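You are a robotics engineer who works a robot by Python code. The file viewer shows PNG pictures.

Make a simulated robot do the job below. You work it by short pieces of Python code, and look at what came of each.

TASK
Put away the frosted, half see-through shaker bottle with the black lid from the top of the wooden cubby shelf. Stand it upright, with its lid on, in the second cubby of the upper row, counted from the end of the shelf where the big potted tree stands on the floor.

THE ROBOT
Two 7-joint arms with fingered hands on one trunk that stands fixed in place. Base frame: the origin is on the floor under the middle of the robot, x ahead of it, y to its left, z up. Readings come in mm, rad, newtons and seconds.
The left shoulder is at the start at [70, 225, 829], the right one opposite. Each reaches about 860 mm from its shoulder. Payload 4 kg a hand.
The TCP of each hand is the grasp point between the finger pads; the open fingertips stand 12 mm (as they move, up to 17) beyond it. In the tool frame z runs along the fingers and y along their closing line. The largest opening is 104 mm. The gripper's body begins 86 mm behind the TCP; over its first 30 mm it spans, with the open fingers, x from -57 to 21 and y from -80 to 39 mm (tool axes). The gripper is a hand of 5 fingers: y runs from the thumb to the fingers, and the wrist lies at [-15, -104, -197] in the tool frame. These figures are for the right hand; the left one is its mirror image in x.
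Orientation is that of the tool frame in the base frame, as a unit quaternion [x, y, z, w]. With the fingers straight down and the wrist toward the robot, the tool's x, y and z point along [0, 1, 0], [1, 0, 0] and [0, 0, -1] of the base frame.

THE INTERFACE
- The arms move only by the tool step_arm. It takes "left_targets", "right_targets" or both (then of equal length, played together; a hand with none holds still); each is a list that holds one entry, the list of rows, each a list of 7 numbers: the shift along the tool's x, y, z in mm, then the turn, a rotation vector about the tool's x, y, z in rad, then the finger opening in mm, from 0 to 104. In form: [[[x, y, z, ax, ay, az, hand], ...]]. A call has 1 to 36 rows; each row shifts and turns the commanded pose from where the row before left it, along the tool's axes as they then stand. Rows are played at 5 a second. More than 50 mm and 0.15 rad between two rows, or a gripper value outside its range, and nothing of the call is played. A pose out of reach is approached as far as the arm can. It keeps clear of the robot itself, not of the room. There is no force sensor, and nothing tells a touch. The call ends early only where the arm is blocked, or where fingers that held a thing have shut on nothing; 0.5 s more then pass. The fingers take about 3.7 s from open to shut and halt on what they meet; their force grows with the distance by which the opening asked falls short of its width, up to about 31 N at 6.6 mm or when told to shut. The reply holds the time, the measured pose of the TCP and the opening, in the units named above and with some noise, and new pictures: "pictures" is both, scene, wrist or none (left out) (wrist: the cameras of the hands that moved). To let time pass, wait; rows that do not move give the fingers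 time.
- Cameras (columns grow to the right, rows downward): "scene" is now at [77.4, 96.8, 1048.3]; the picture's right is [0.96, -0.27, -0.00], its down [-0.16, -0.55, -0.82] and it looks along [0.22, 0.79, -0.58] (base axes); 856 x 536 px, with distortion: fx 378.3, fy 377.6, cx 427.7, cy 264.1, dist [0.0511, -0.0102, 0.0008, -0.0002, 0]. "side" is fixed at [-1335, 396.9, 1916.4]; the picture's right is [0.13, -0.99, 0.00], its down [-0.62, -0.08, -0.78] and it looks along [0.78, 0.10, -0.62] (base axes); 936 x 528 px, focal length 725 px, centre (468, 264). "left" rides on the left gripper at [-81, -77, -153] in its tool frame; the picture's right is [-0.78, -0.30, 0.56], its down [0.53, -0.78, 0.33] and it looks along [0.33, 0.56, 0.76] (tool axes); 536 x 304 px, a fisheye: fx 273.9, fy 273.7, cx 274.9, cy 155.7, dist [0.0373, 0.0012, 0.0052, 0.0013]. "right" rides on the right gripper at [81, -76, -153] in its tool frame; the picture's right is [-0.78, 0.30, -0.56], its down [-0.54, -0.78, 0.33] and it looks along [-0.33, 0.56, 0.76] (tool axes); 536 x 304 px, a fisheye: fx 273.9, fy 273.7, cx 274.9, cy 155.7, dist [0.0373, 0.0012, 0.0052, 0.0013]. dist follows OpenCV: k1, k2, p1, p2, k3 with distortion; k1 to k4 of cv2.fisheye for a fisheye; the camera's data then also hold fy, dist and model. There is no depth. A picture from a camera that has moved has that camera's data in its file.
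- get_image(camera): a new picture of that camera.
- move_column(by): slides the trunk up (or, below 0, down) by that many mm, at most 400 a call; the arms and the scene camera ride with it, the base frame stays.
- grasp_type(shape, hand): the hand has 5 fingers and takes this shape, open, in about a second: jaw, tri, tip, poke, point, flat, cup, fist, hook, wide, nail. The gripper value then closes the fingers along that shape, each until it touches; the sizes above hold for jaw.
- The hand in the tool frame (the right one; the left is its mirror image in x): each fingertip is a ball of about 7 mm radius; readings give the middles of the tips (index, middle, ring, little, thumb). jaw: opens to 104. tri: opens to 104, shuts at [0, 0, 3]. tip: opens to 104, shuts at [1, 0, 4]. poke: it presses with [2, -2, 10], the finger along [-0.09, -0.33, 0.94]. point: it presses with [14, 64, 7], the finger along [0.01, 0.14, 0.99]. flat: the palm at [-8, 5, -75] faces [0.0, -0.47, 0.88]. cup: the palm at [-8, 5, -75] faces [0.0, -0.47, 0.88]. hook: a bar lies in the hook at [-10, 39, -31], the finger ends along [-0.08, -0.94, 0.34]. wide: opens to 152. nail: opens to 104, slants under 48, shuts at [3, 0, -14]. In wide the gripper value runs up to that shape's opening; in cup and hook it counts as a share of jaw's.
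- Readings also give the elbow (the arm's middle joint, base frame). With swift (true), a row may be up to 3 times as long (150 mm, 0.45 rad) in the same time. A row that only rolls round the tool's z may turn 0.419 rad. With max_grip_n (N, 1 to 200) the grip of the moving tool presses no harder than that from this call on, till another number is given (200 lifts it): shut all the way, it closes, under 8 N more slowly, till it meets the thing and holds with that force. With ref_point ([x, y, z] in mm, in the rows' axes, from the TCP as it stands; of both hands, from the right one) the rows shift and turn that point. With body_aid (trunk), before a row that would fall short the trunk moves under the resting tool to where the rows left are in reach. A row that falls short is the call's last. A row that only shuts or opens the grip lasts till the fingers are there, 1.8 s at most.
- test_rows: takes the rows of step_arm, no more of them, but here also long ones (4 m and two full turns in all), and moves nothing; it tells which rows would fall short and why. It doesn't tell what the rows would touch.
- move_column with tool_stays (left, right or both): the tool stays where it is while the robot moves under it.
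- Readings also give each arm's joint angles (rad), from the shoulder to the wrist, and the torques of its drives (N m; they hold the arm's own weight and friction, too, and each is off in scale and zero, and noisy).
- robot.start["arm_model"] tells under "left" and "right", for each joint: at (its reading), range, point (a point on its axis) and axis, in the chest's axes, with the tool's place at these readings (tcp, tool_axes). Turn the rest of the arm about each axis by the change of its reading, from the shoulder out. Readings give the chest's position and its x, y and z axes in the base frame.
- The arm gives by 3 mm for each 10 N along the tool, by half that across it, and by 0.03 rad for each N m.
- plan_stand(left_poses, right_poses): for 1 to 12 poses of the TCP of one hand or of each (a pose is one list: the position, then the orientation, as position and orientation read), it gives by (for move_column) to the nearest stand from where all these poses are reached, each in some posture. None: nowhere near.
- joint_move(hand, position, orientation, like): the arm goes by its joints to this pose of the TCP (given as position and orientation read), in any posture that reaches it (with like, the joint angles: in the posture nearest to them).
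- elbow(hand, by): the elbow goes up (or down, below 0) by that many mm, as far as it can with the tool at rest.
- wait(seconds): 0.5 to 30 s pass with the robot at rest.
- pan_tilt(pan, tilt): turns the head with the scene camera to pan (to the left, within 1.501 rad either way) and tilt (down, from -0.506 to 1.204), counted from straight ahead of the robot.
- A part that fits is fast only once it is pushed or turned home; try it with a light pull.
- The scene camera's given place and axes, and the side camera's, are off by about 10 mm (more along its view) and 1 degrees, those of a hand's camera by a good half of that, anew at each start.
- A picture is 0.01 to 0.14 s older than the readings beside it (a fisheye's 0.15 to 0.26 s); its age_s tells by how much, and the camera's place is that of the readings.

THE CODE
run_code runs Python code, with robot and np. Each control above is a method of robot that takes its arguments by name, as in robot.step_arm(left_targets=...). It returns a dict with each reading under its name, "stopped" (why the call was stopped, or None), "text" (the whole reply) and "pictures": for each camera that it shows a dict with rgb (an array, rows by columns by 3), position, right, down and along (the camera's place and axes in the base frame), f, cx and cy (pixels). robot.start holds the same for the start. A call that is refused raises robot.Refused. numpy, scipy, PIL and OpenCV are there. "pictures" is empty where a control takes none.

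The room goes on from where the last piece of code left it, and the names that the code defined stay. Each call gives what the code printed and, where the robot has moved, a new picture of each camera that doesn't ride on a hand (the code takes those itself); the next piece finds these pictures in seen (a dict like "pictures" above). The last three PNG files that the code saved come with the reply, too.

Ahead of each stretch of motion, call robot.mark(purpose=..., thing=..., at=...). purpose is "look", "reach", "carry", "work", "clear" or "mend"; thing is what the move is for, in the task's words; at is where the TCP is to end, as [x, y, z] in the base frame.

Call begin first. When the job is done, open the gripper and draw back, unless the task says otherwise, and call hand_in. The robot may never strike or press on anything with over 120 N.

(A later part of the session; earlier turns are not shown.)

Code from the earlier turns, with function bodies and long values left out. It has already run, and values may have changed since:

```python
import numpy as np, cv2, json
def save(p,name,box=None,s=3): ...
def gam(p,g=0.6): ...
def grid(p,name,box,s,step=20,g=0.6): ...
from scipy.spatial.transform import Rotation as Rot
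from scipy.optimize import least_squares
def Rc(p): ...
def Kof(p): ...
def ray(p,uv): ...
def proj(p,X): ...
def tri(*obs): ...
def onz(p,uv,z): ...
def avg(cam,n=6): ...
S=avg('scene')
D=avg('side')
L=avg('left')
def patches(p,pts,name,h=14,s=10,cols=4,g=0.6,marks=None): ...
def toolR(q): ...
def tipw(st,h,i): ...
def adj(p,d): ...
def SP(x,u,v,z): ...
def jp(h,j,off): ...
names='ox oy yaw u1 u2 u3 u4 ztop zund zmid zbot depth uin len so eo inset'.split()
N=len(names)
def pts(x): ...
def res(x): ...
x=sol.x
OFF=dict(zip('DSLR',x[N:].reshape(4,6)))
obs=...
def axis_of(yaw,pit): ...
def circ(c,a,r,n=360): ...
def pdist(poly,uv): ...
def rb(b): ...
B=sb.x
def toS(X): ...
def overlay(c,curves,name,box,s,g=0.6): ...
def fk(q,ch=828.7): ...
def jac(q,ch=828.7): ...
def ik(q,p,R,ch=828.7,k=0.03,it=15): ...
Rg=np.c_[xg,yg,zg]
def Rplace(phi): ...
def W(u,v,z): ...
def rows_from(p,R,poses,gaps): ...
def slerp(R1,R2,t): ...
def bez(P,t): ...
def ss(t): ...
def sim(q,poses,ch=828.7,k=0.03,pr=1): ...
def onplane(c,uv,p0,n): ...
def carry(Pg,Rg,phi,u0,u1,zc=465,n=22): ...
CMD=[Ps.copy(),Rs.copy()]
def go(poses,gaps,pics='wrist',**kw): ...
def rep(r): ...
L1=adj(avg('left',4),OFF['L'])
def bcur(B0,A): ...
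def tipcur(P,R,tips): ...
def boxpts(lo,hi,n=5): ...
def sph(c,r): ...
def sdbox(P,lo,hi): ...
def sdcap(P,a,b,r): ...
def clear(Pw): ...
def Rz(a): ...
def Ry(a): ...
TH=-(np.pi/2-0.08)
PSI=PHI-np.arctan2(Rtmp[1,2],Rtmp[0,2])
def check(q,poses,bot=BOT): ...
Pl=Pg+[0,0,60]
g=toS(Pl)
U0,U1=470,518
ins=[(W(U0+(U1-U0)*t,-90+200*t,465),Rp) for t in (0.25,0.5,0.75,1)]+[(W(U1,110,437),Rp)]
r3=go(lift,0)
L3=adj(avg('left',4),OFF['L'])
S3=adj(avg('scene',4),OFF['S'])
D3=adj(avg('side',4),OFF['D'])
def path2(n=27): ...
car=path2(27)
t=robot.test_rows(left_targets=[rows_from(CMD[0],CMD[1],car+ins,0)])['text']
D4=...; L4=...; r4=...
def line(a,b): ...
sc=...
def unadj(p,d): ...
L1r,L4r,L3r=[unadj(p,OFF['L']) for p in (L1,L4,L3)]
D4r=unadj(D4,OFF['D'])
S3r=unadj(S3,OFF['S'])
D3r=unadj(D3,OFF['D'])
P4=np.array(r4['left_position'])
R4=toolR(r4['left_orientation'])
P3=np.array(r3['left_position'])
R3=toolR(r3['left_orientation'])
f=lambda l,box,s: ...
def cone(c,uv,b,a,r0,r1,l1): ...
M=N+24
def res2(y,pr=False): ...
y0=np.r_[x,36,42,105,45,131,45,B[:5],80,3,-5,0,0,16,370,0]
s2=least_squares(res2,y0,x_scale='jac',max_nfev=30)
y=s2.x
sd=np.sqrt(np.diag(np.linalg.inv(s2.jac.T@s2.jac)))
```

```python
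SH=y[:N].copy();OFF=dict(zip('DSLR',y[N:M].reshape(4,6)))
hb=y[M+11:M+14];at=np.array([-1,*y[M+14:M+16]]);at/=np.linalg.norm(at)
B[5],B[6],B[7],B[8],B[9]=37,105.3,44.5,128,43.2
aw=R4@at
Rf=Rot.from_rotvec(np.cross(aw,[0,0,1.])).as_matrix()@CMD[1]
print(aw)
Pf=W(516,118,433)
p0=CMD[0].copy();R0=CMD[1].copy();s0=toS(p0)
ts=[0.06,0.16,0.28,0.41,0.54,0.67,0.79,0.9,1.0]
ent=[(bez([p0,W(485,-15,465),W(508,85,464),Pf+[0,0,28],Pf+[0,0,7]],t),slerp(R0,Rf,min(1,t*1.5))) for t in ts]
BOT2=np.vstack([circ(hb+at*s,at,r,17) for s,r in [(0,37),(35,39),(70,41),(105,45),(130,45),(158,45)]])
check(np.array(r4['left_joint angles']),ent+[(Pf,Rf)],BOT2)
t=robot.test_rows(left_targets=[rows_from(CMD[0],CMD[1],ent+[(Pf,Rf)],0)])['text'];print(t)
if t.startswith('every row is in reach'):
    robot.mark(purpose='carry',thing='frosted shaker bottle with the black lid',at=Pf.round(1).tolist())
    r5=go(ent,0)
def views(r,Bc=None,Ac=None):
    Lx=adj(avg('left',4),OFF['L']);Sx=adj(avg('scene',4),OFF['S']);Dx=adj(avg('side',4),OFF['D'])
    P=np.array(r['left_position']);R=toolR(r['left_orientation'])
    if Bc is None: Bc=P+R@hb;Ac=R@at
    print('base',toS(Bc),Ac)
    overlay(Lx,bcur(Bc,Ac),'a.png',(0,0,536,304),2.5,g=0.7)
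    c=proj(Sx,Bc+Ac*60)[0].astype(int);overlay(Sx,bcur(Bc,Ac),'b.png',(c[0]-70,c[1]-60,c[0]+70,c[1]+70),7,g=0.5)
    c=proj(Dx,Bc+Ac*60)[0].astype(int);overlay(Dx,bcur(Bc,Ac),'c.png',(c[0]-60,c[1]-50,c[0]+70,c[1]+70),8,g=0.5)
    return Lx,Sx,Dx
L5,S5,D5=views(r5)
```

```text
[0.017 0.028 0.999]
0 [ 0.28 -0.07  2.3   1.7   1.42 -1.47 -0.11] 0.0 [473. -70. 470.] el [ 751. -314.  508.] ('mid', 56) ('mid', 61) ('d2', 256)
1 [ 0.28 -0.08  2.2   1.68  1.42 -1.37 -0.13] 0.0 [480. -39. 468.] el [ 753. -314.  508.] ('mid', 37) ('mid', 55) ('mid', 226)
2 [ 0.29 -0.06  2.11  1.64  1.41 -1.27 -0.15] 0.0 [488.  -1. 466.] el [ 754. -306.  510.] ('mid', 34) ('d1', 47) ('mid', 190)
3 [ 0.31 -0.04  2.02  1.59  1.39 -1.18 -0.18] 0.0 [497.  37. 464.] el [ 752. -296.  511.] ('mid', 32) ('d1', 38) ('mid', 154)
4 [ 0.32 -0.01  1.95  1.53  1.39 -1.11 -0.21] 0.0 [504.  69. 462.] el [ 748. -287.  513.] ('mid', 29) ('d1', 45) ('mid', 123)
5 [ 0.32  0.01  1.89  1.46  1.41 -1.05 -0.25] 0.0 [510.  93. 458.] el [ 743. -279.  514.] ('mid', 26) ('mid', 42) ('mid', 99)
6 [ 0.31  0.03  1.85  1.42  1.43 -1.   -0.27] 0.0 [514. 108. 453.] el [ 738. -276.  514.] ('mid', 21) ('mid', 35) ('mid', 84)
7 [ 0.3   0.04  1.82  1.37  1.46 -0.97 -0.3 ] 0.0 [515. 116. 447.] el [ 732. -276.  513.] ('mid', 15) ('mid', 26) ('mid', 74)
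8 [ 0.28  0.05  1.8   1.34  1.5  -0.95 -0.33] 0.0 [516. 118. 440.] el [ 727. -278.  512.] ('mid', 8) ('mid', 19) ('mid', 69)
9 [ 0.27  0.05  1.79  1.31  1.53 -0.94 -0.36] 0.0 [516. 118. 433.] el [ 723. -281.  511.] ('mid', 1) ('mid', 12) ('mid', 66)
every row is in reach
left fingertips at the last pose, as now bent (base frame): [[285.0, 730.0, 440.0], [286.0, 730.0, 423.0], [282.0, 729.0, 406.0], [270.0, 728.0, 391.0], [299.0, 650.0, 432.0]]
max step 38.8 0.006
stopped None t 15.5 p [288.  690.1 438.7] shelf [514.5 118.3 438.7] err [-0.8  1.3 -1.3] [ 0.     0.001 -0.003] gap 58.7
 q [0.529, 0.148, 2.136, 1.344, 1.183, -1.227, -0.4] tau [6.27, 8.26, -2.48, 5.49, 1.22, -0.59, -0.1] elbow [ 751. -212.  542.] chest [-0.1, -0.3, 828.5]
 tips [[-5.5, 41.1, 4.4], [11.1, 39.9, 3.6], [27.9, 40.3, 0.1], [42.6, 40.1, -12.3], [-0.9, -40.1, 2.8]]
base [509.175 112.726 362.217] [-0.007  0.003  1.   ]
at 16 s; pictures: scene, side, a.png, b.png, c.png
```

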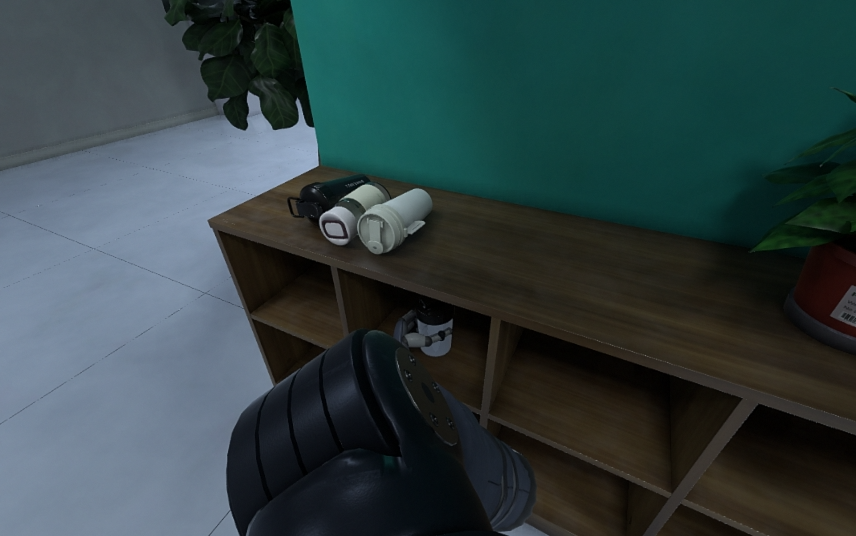

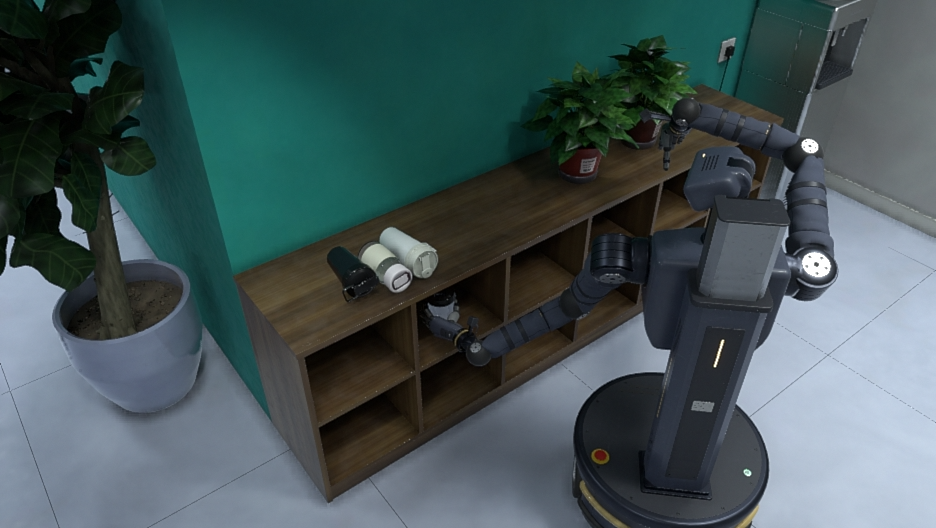

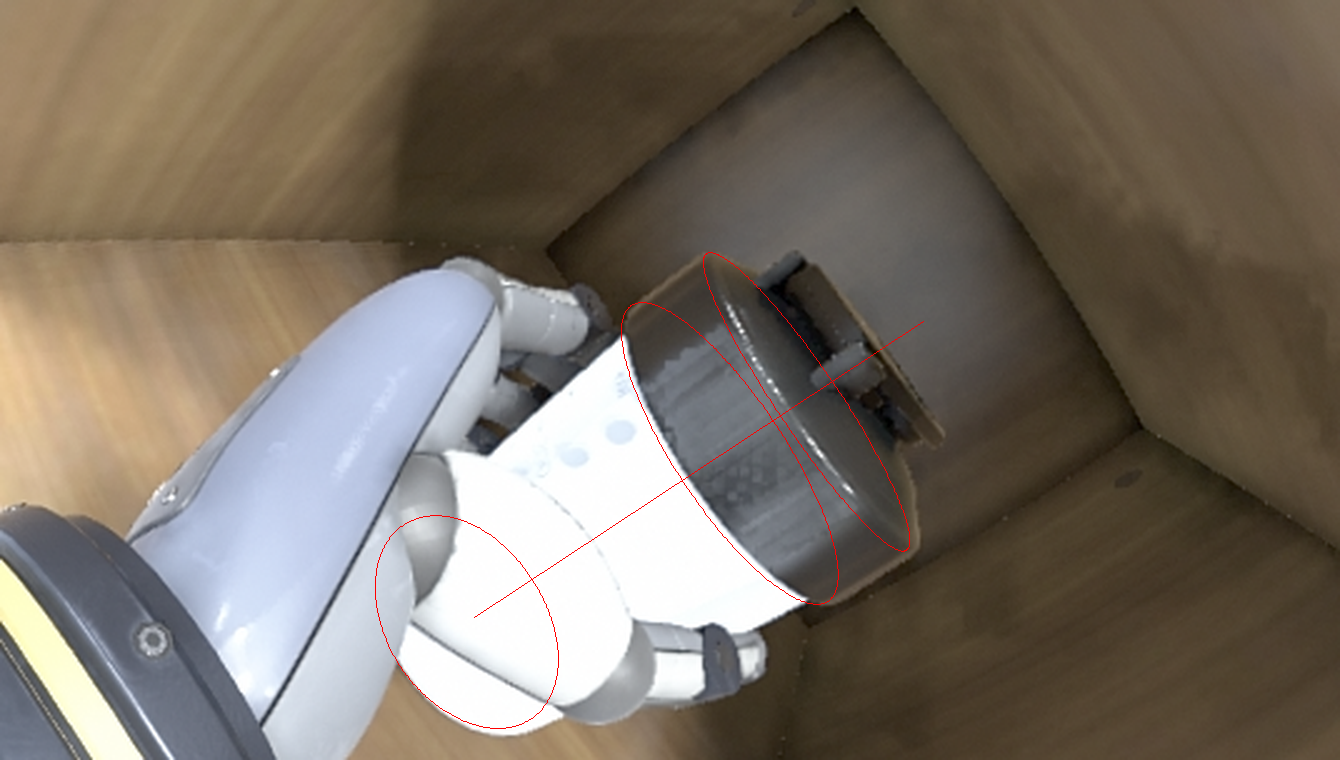

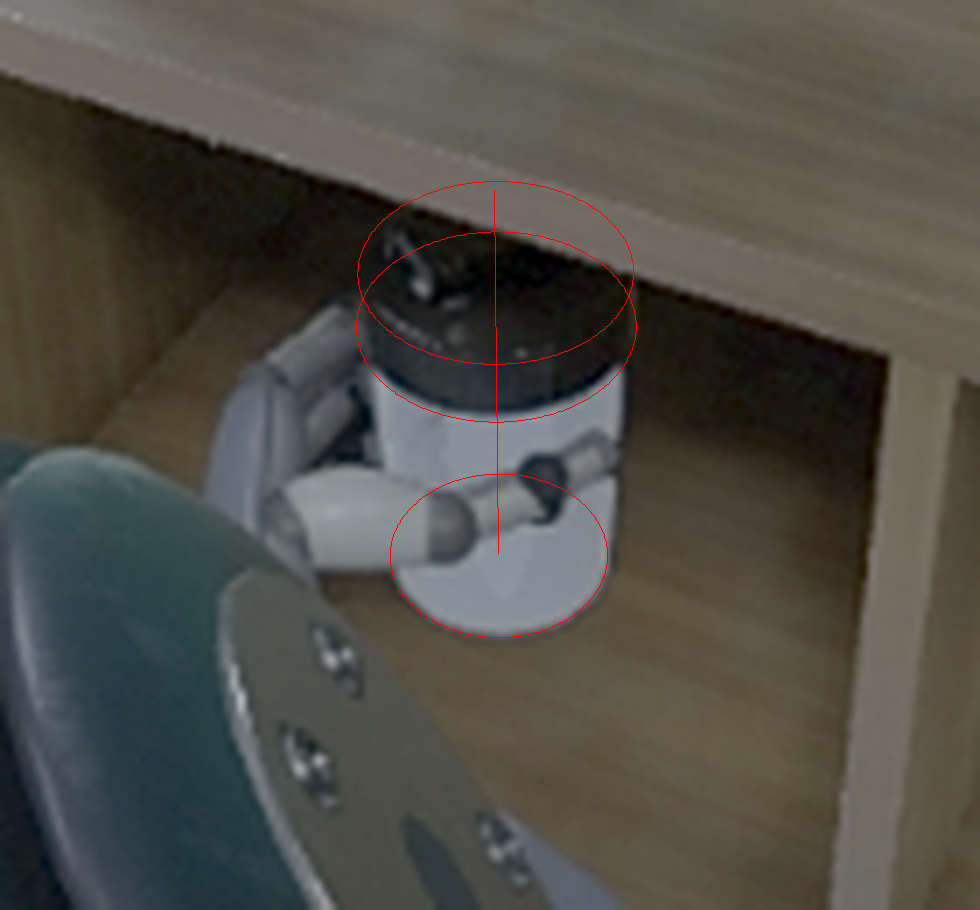

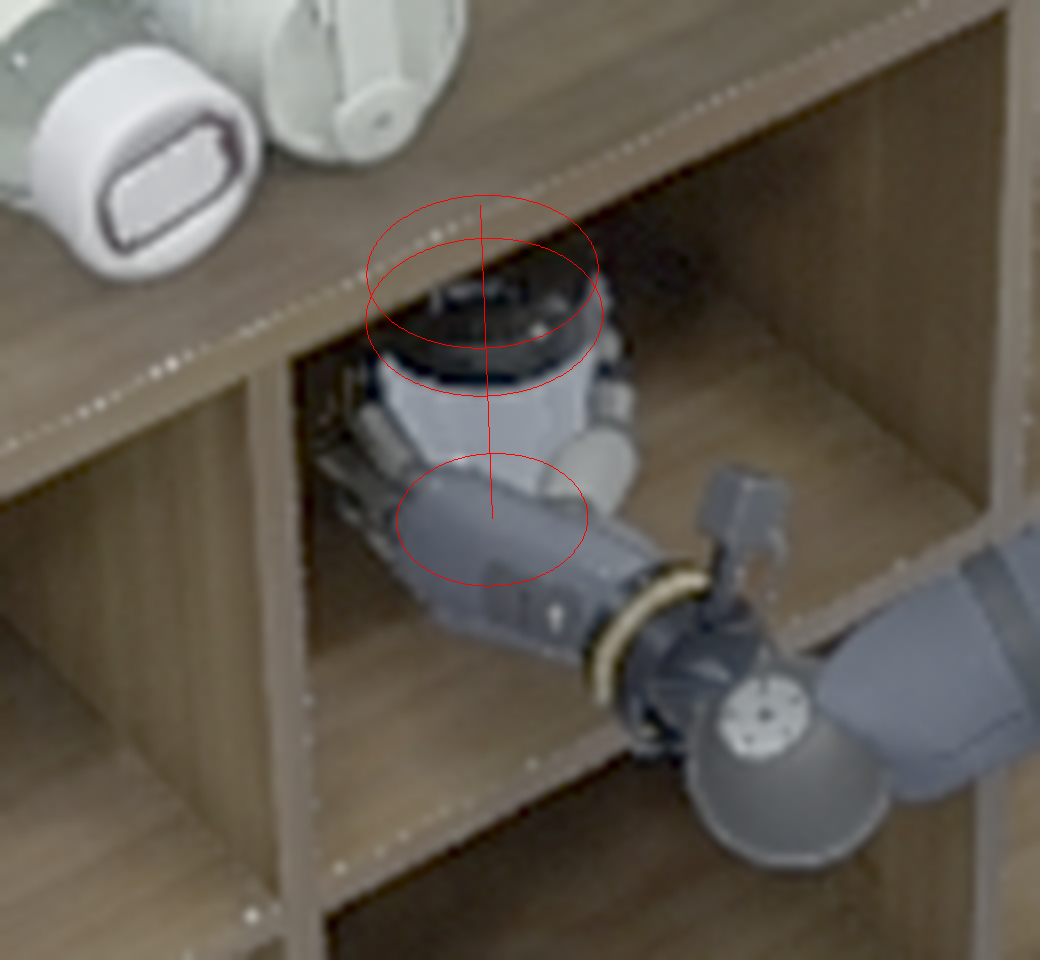

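```python
r6=go([(Pf+[0,0,h],Rf) for h in (4,1.5,0)],0)
def force(ra,rb):
    J=jac(np.array(rb['left_joint angles']))[2][:3]/1000
    dt=np.array(rb['left_joint torques'])-np.array(ra['left_joint torques'])
    print('dtau',dt,'Jz',J[2],'Fz',-(J[2]@dt)/(J[2]@J[2]))
force(r5,r6)
L6,S6,D6=views(r6)
```

```text
max step 3.0 0.0
stopped None t 16.4 p [288.6 688.7 436.2] shelf [515.9 117.8 436.2] err [-0.2 -0.1  3.2] [-0.001  0.002  0.005] gap 58.7
 q [0.52, 0.152, 2.14, 1.319, 1.196, -1.227, -0.422] tau [4.8, 6.42, -1.3, 3.89, 0.35, -0.05, -0.23] elbow [ 749. -208.  540.] chest [0.8, 0.3, 829.2]
 tips [[-6.2, 40.9, 3.6], [11.1, 39.9, 3.6], [27.9, 40.3, 0.1], [42.3, 41.0, -13.0], [0.1, -39.6, 2.6]]
dtau [-1.47 -1.84  1.18 -1.6  -0.87  0.54 -0.13] Jz [ 0.218  0.402 -0.195  0.238  0.202 -0.087  0.035] Fz 5.367979656361352
base [510.116 112.42  359.733] [-0.005 -0.004  1.   ]
at 16 s; pictures: scene, side, a.png, b.png, c.png
```

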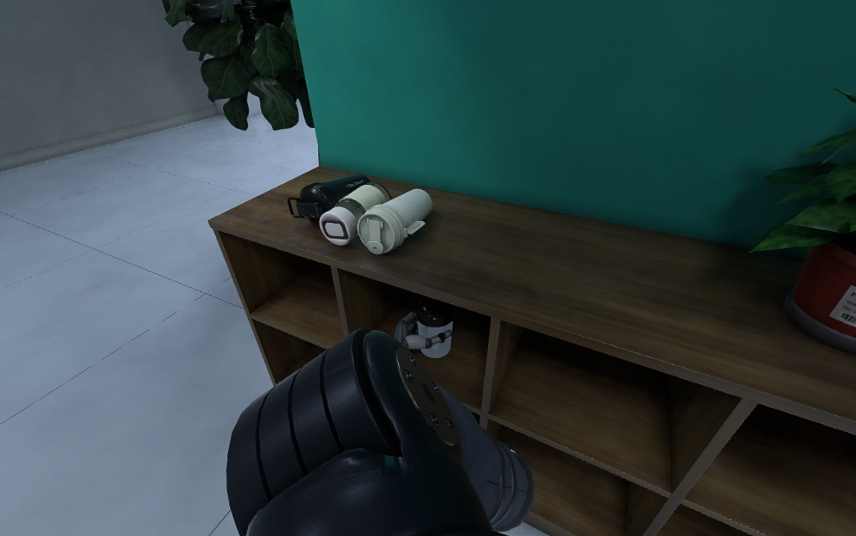

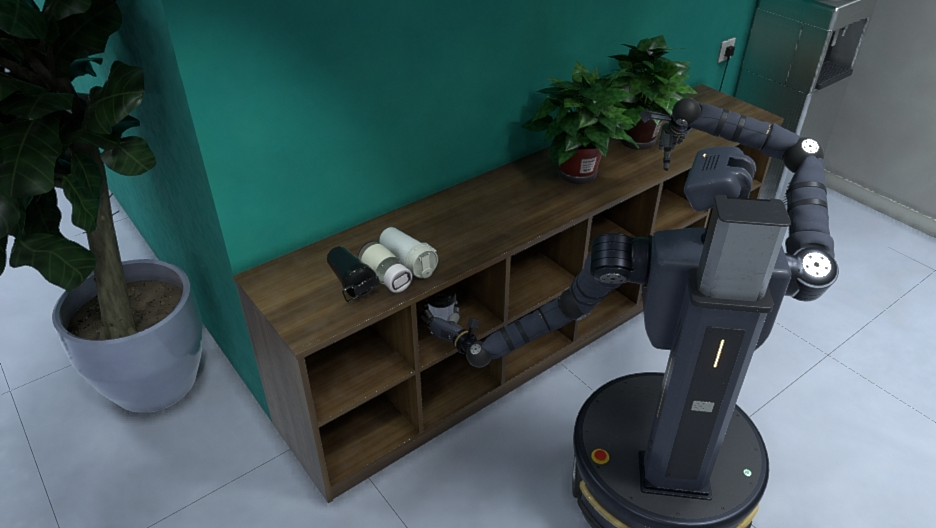

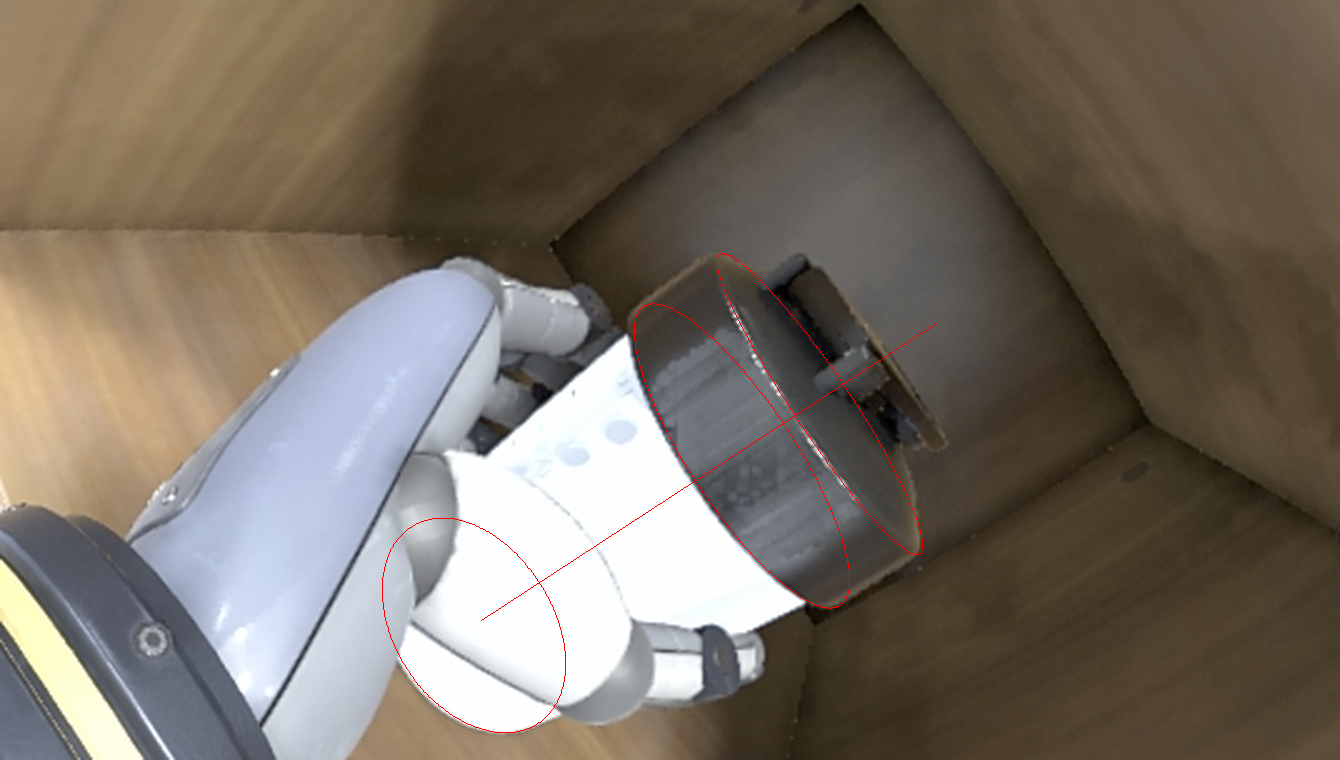

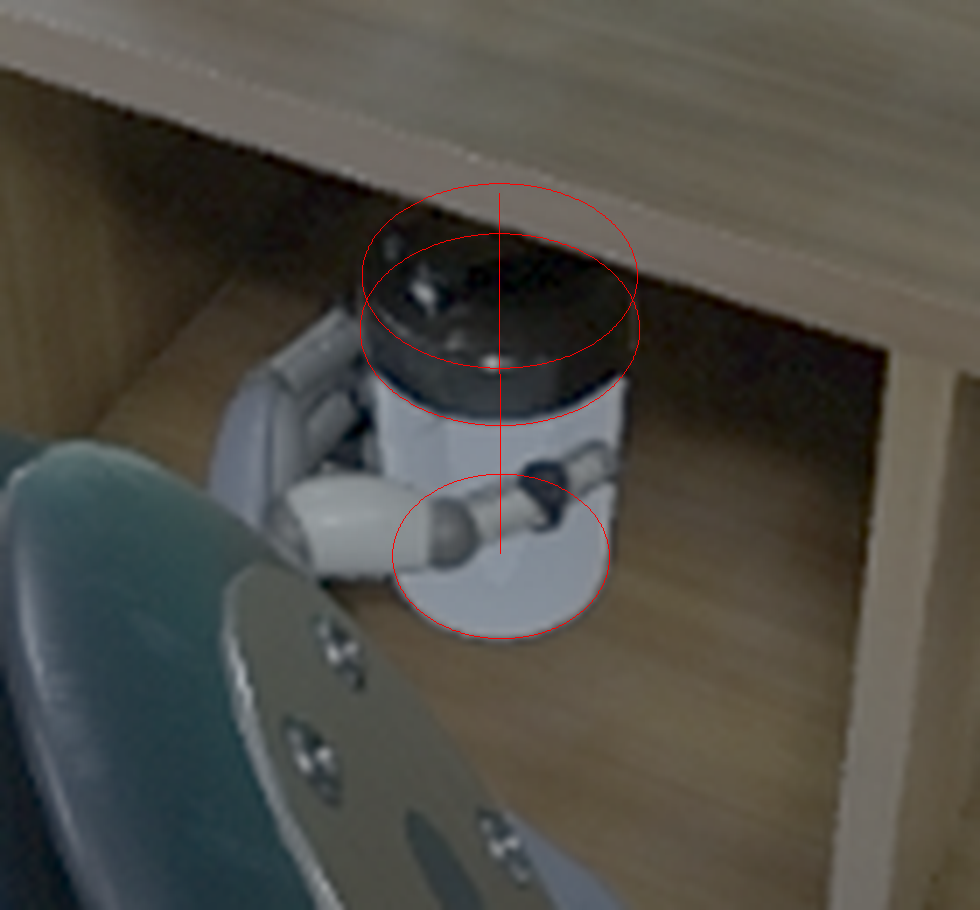

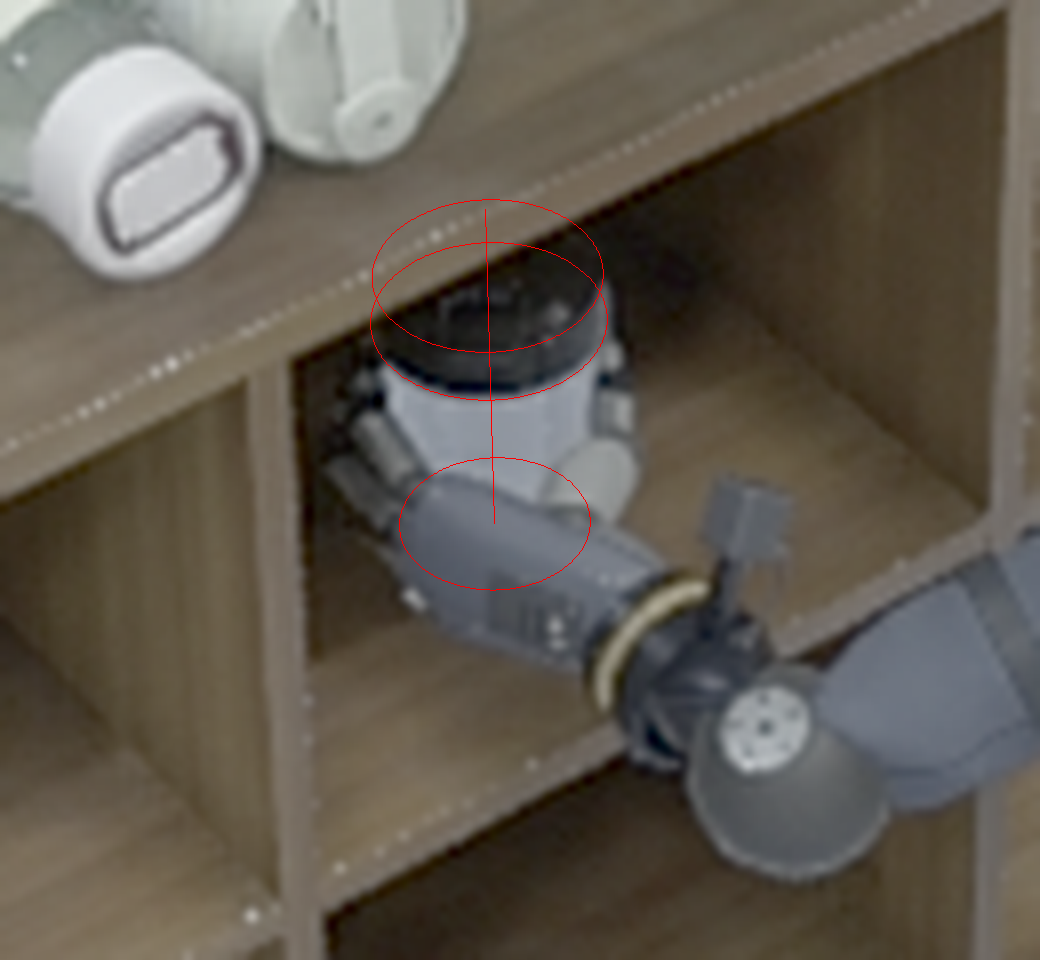

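```python
zf=Rf[:,2].copy();zf[2]=0;zf/=np.linalg.norm(zf)
Bfin=np.array(r6['left_position'])+toolR(r6['left_orientation'])@hb;Bfin[2]=358
pa=Pf-zf*50+[0,0,7];Pend=W(462,-115,475)
out=[(Pf,Rf)]+[(Pf-zf*d+[0,0,h],Rf) for d,h in ((2,0.5),(7,1.5),(16,3),(30,5),(50,7))]+[(bez([pa,pa-zf*40+[0,0,8],W(464,-40,468),Pend],t),Rf) for t in (0.19,0.37,0.54,0.7,0.84,0.94,1)]
check(np.array(r6['left_joint angles']),out,None)
gaps=[94]+[104]*(len(out)-1)
t=robot.test_rows(left_targets=[rows_from(CMD[0],CMD[1],out,gaps)])['text'];print(t)
if t.startswith('every row is in reach'):
    robot.mark(purpose='clear',thing='frosted shaker bottle with the black lid',at=Pend.round(1).tolist())
    r7=go(out,gaps)
    L7,S7,D7=views(r7,Bfin,np.array([0,0,1.]))
```

```text
0 [ 0.48  0.13  2.09  1.31  1.25 -1.18 -0.41] 0.0 [516. 118. 433.] el [ 747. -222.  536.]  ('mid', 12) ('mid', 66)
1 [ 0.44  0.11  2.04  1.31  1.3  -1.14 -0.39] 0.0 [515. 116. 434.] el [ 744. -233.  531.]  ('mid', 14) ('mid', 67)
2 [ 0.4   0.09  2.    1.32  1.34 -1.11 -0.37] 0.0 [512. 112. 434.] el [ 741. -244.  525.]  ('mid', 17) ('mid', 71)
3 [ 0.36  0.08  1.97  1.34  1.38 -1.09 -0.35] 0.0 [507. 105. 436.] el [ 736. -256.  520.]  ('mid', 19) ('mid', 79)
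4 [ 0.32  0.06  1.94  1.36  1.42 -1.08 -0.32] 0.0 [499.  93. 438.] el [ 730. -270.  515.]  ('mid', 22) ('mid', 90)
5 [ 0.26  0.05  1.93  1.38  1.47 -1.08 -0.29] 0.0 [487.  77. 440.] el [ 721. -285.  509.]  ('mid', 24) ('mid', 106)
6 [ 0.2   0.01  1.92  1.43  1.51 -1.09 -0.25] 0.0 [477.  53. 446.] el [ 716. -306.  504.]  ('d1', 18) ('mid', 130)
7 [ 0.15 -0.04  1.93  1.49  1.57 -1.1  -0.21] 0.0 [470.  23. 453.] el [ 715. -331.  501.]  ('d1', 16) ('mid', 161)
8 [ 0.09 -0.1   1.94  1.56  1.62 -1.12 -0.17] 0.0 [466. -12. 460.] el [ 716. -358.  499.]  ('d1', 33) ('mid', 195)
9 [ 0.04 -0.16  1.96  1.62  1.68 -1.15 -0.15] 0.0 [464. -47. 466.] el [ 719. -384.  500.]  ('d1', 52) ('mid', 230)
10 [-0.   -0.22  1.99  1.66  1.74 -1.17 -0.14] 0.0 [463. -79. 471.] el [ 722. -408.  503.]  ('mid', 66) ('mid', 262)
11 [-0.03 -0.26  2.    1.68  1.79 -1.19 -0.14] 0.0 [ 462. -101.  474.] el [ 724. -424.  505.]  ('d1', 81) ('d1', 284)
12 [-0.05 -0.28  2.01  1.69  1.82 -1.2  -0.14] 0.0 [ 462. -115.  475.] el [ 724. -435.  507.]  ('d1', 90) ('d1', 296)
every row is in reach
left fingertips at the last pose, as now bent (base frame): [[82.0, 604.0, 482.0], [83.0, 603.0, 465.0], [79.0, 603.0, 448.0], [66.0, 602.0, 433.0], [95.0, 524.0, 474.0]]
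max step 35.7 0.0
stopped None t 20.3 p [ 85.2 562.7 473.7] shelf [ 461.6 -115.2  473.7] err [-0.4  0.1 -1.3] [-0.002  0.004 -0.005] gap 97.2
 q [0.278, -0.019, 2.464, 1.689, 1.431, -1.644, -0.115] tau [-0.74, 5.64, -0.06, 5.72, 1.28, -0.26, -0.19] elbow [ 740. -308.  508.] chest [1.0, 0.7, 829.6]
 tips [[-6.4, 58.3, 3.7], [11.1, 58.8, 4.4], [28.6, 59.1, 0.0], [43.2, 56.9, -18.7], [0.2, -58.8, 0.7]]
base [510.116 112.42  358.   ] [0. 0. 1.]
at 21 s; pictures: scene, side, a.png, b.png, c.png
```

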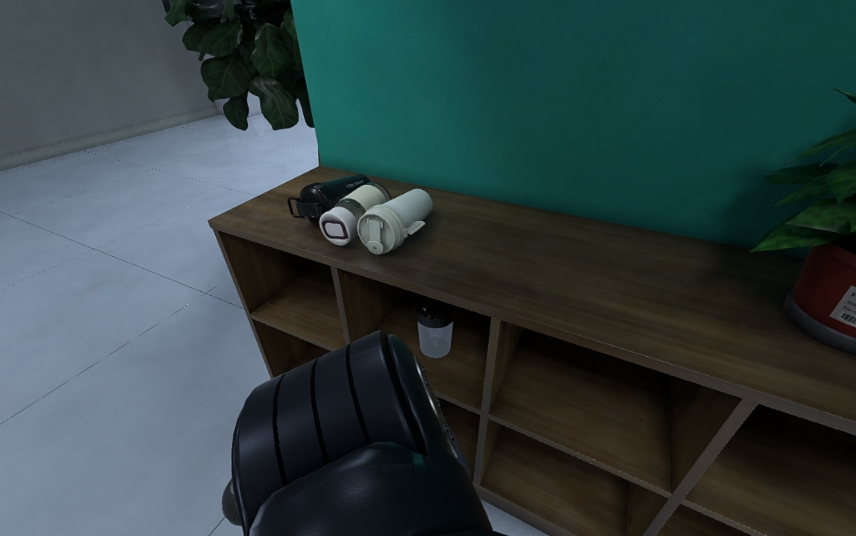

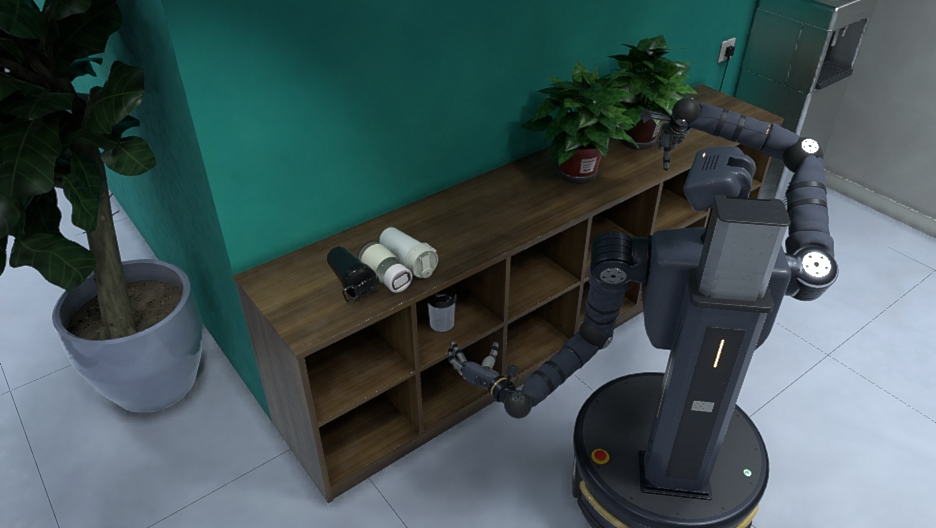

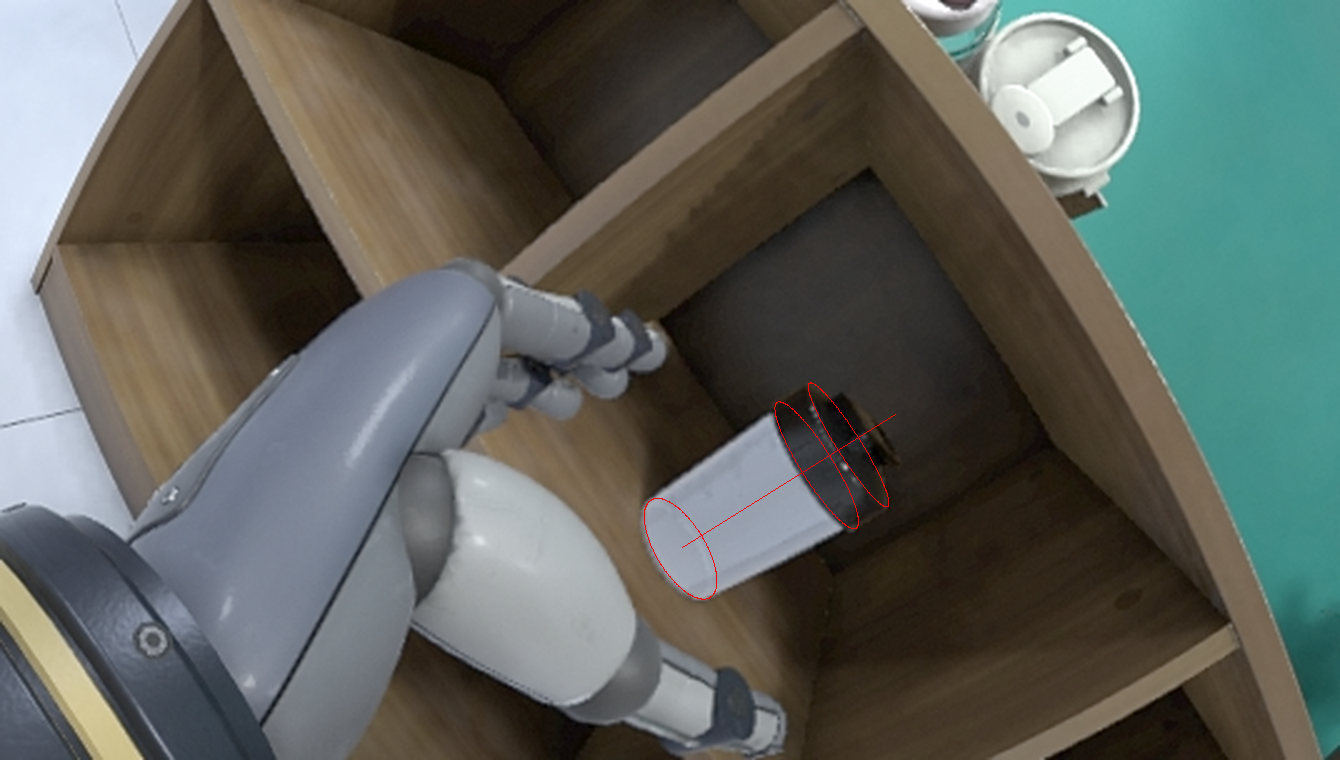

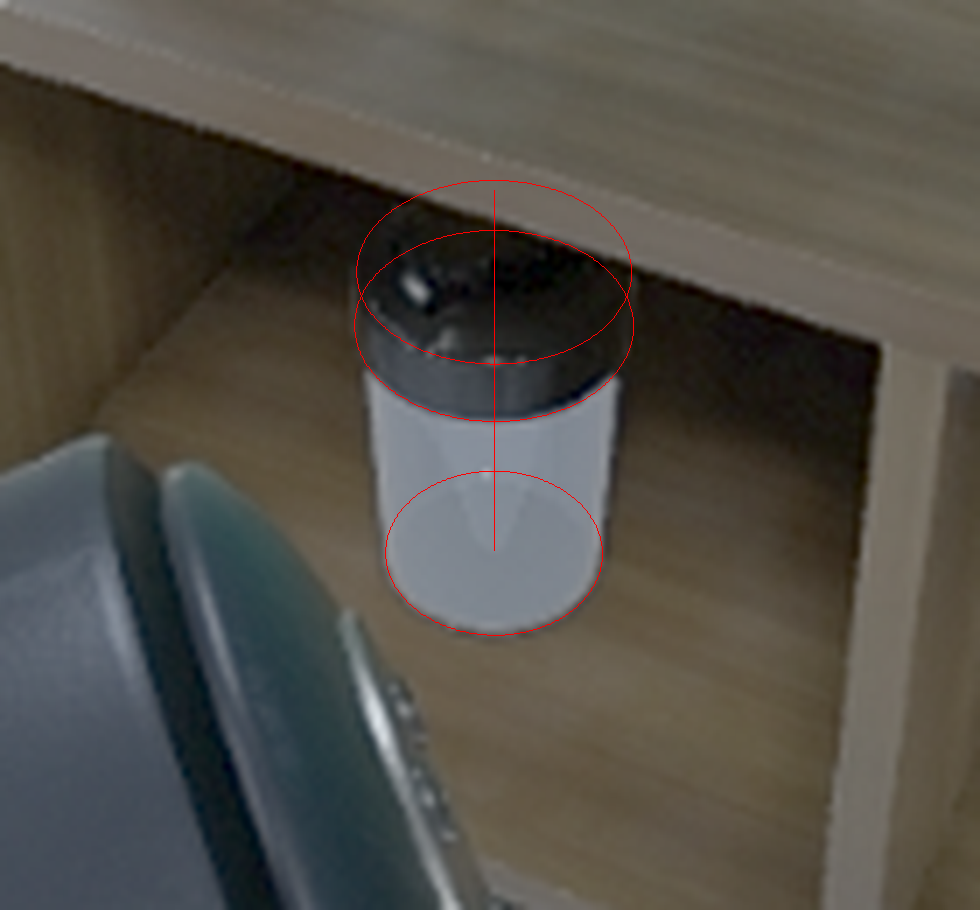

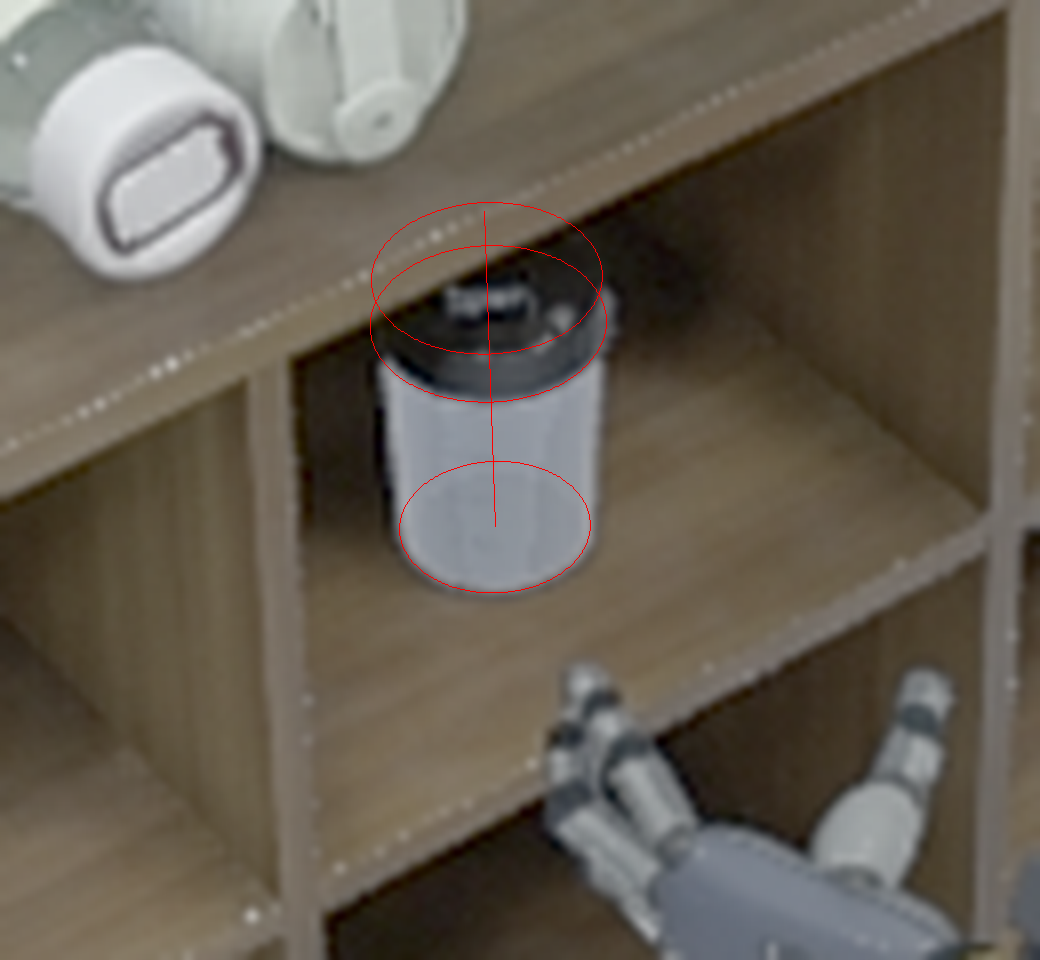

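Request:
hand_in()

```text
Handed in.
```

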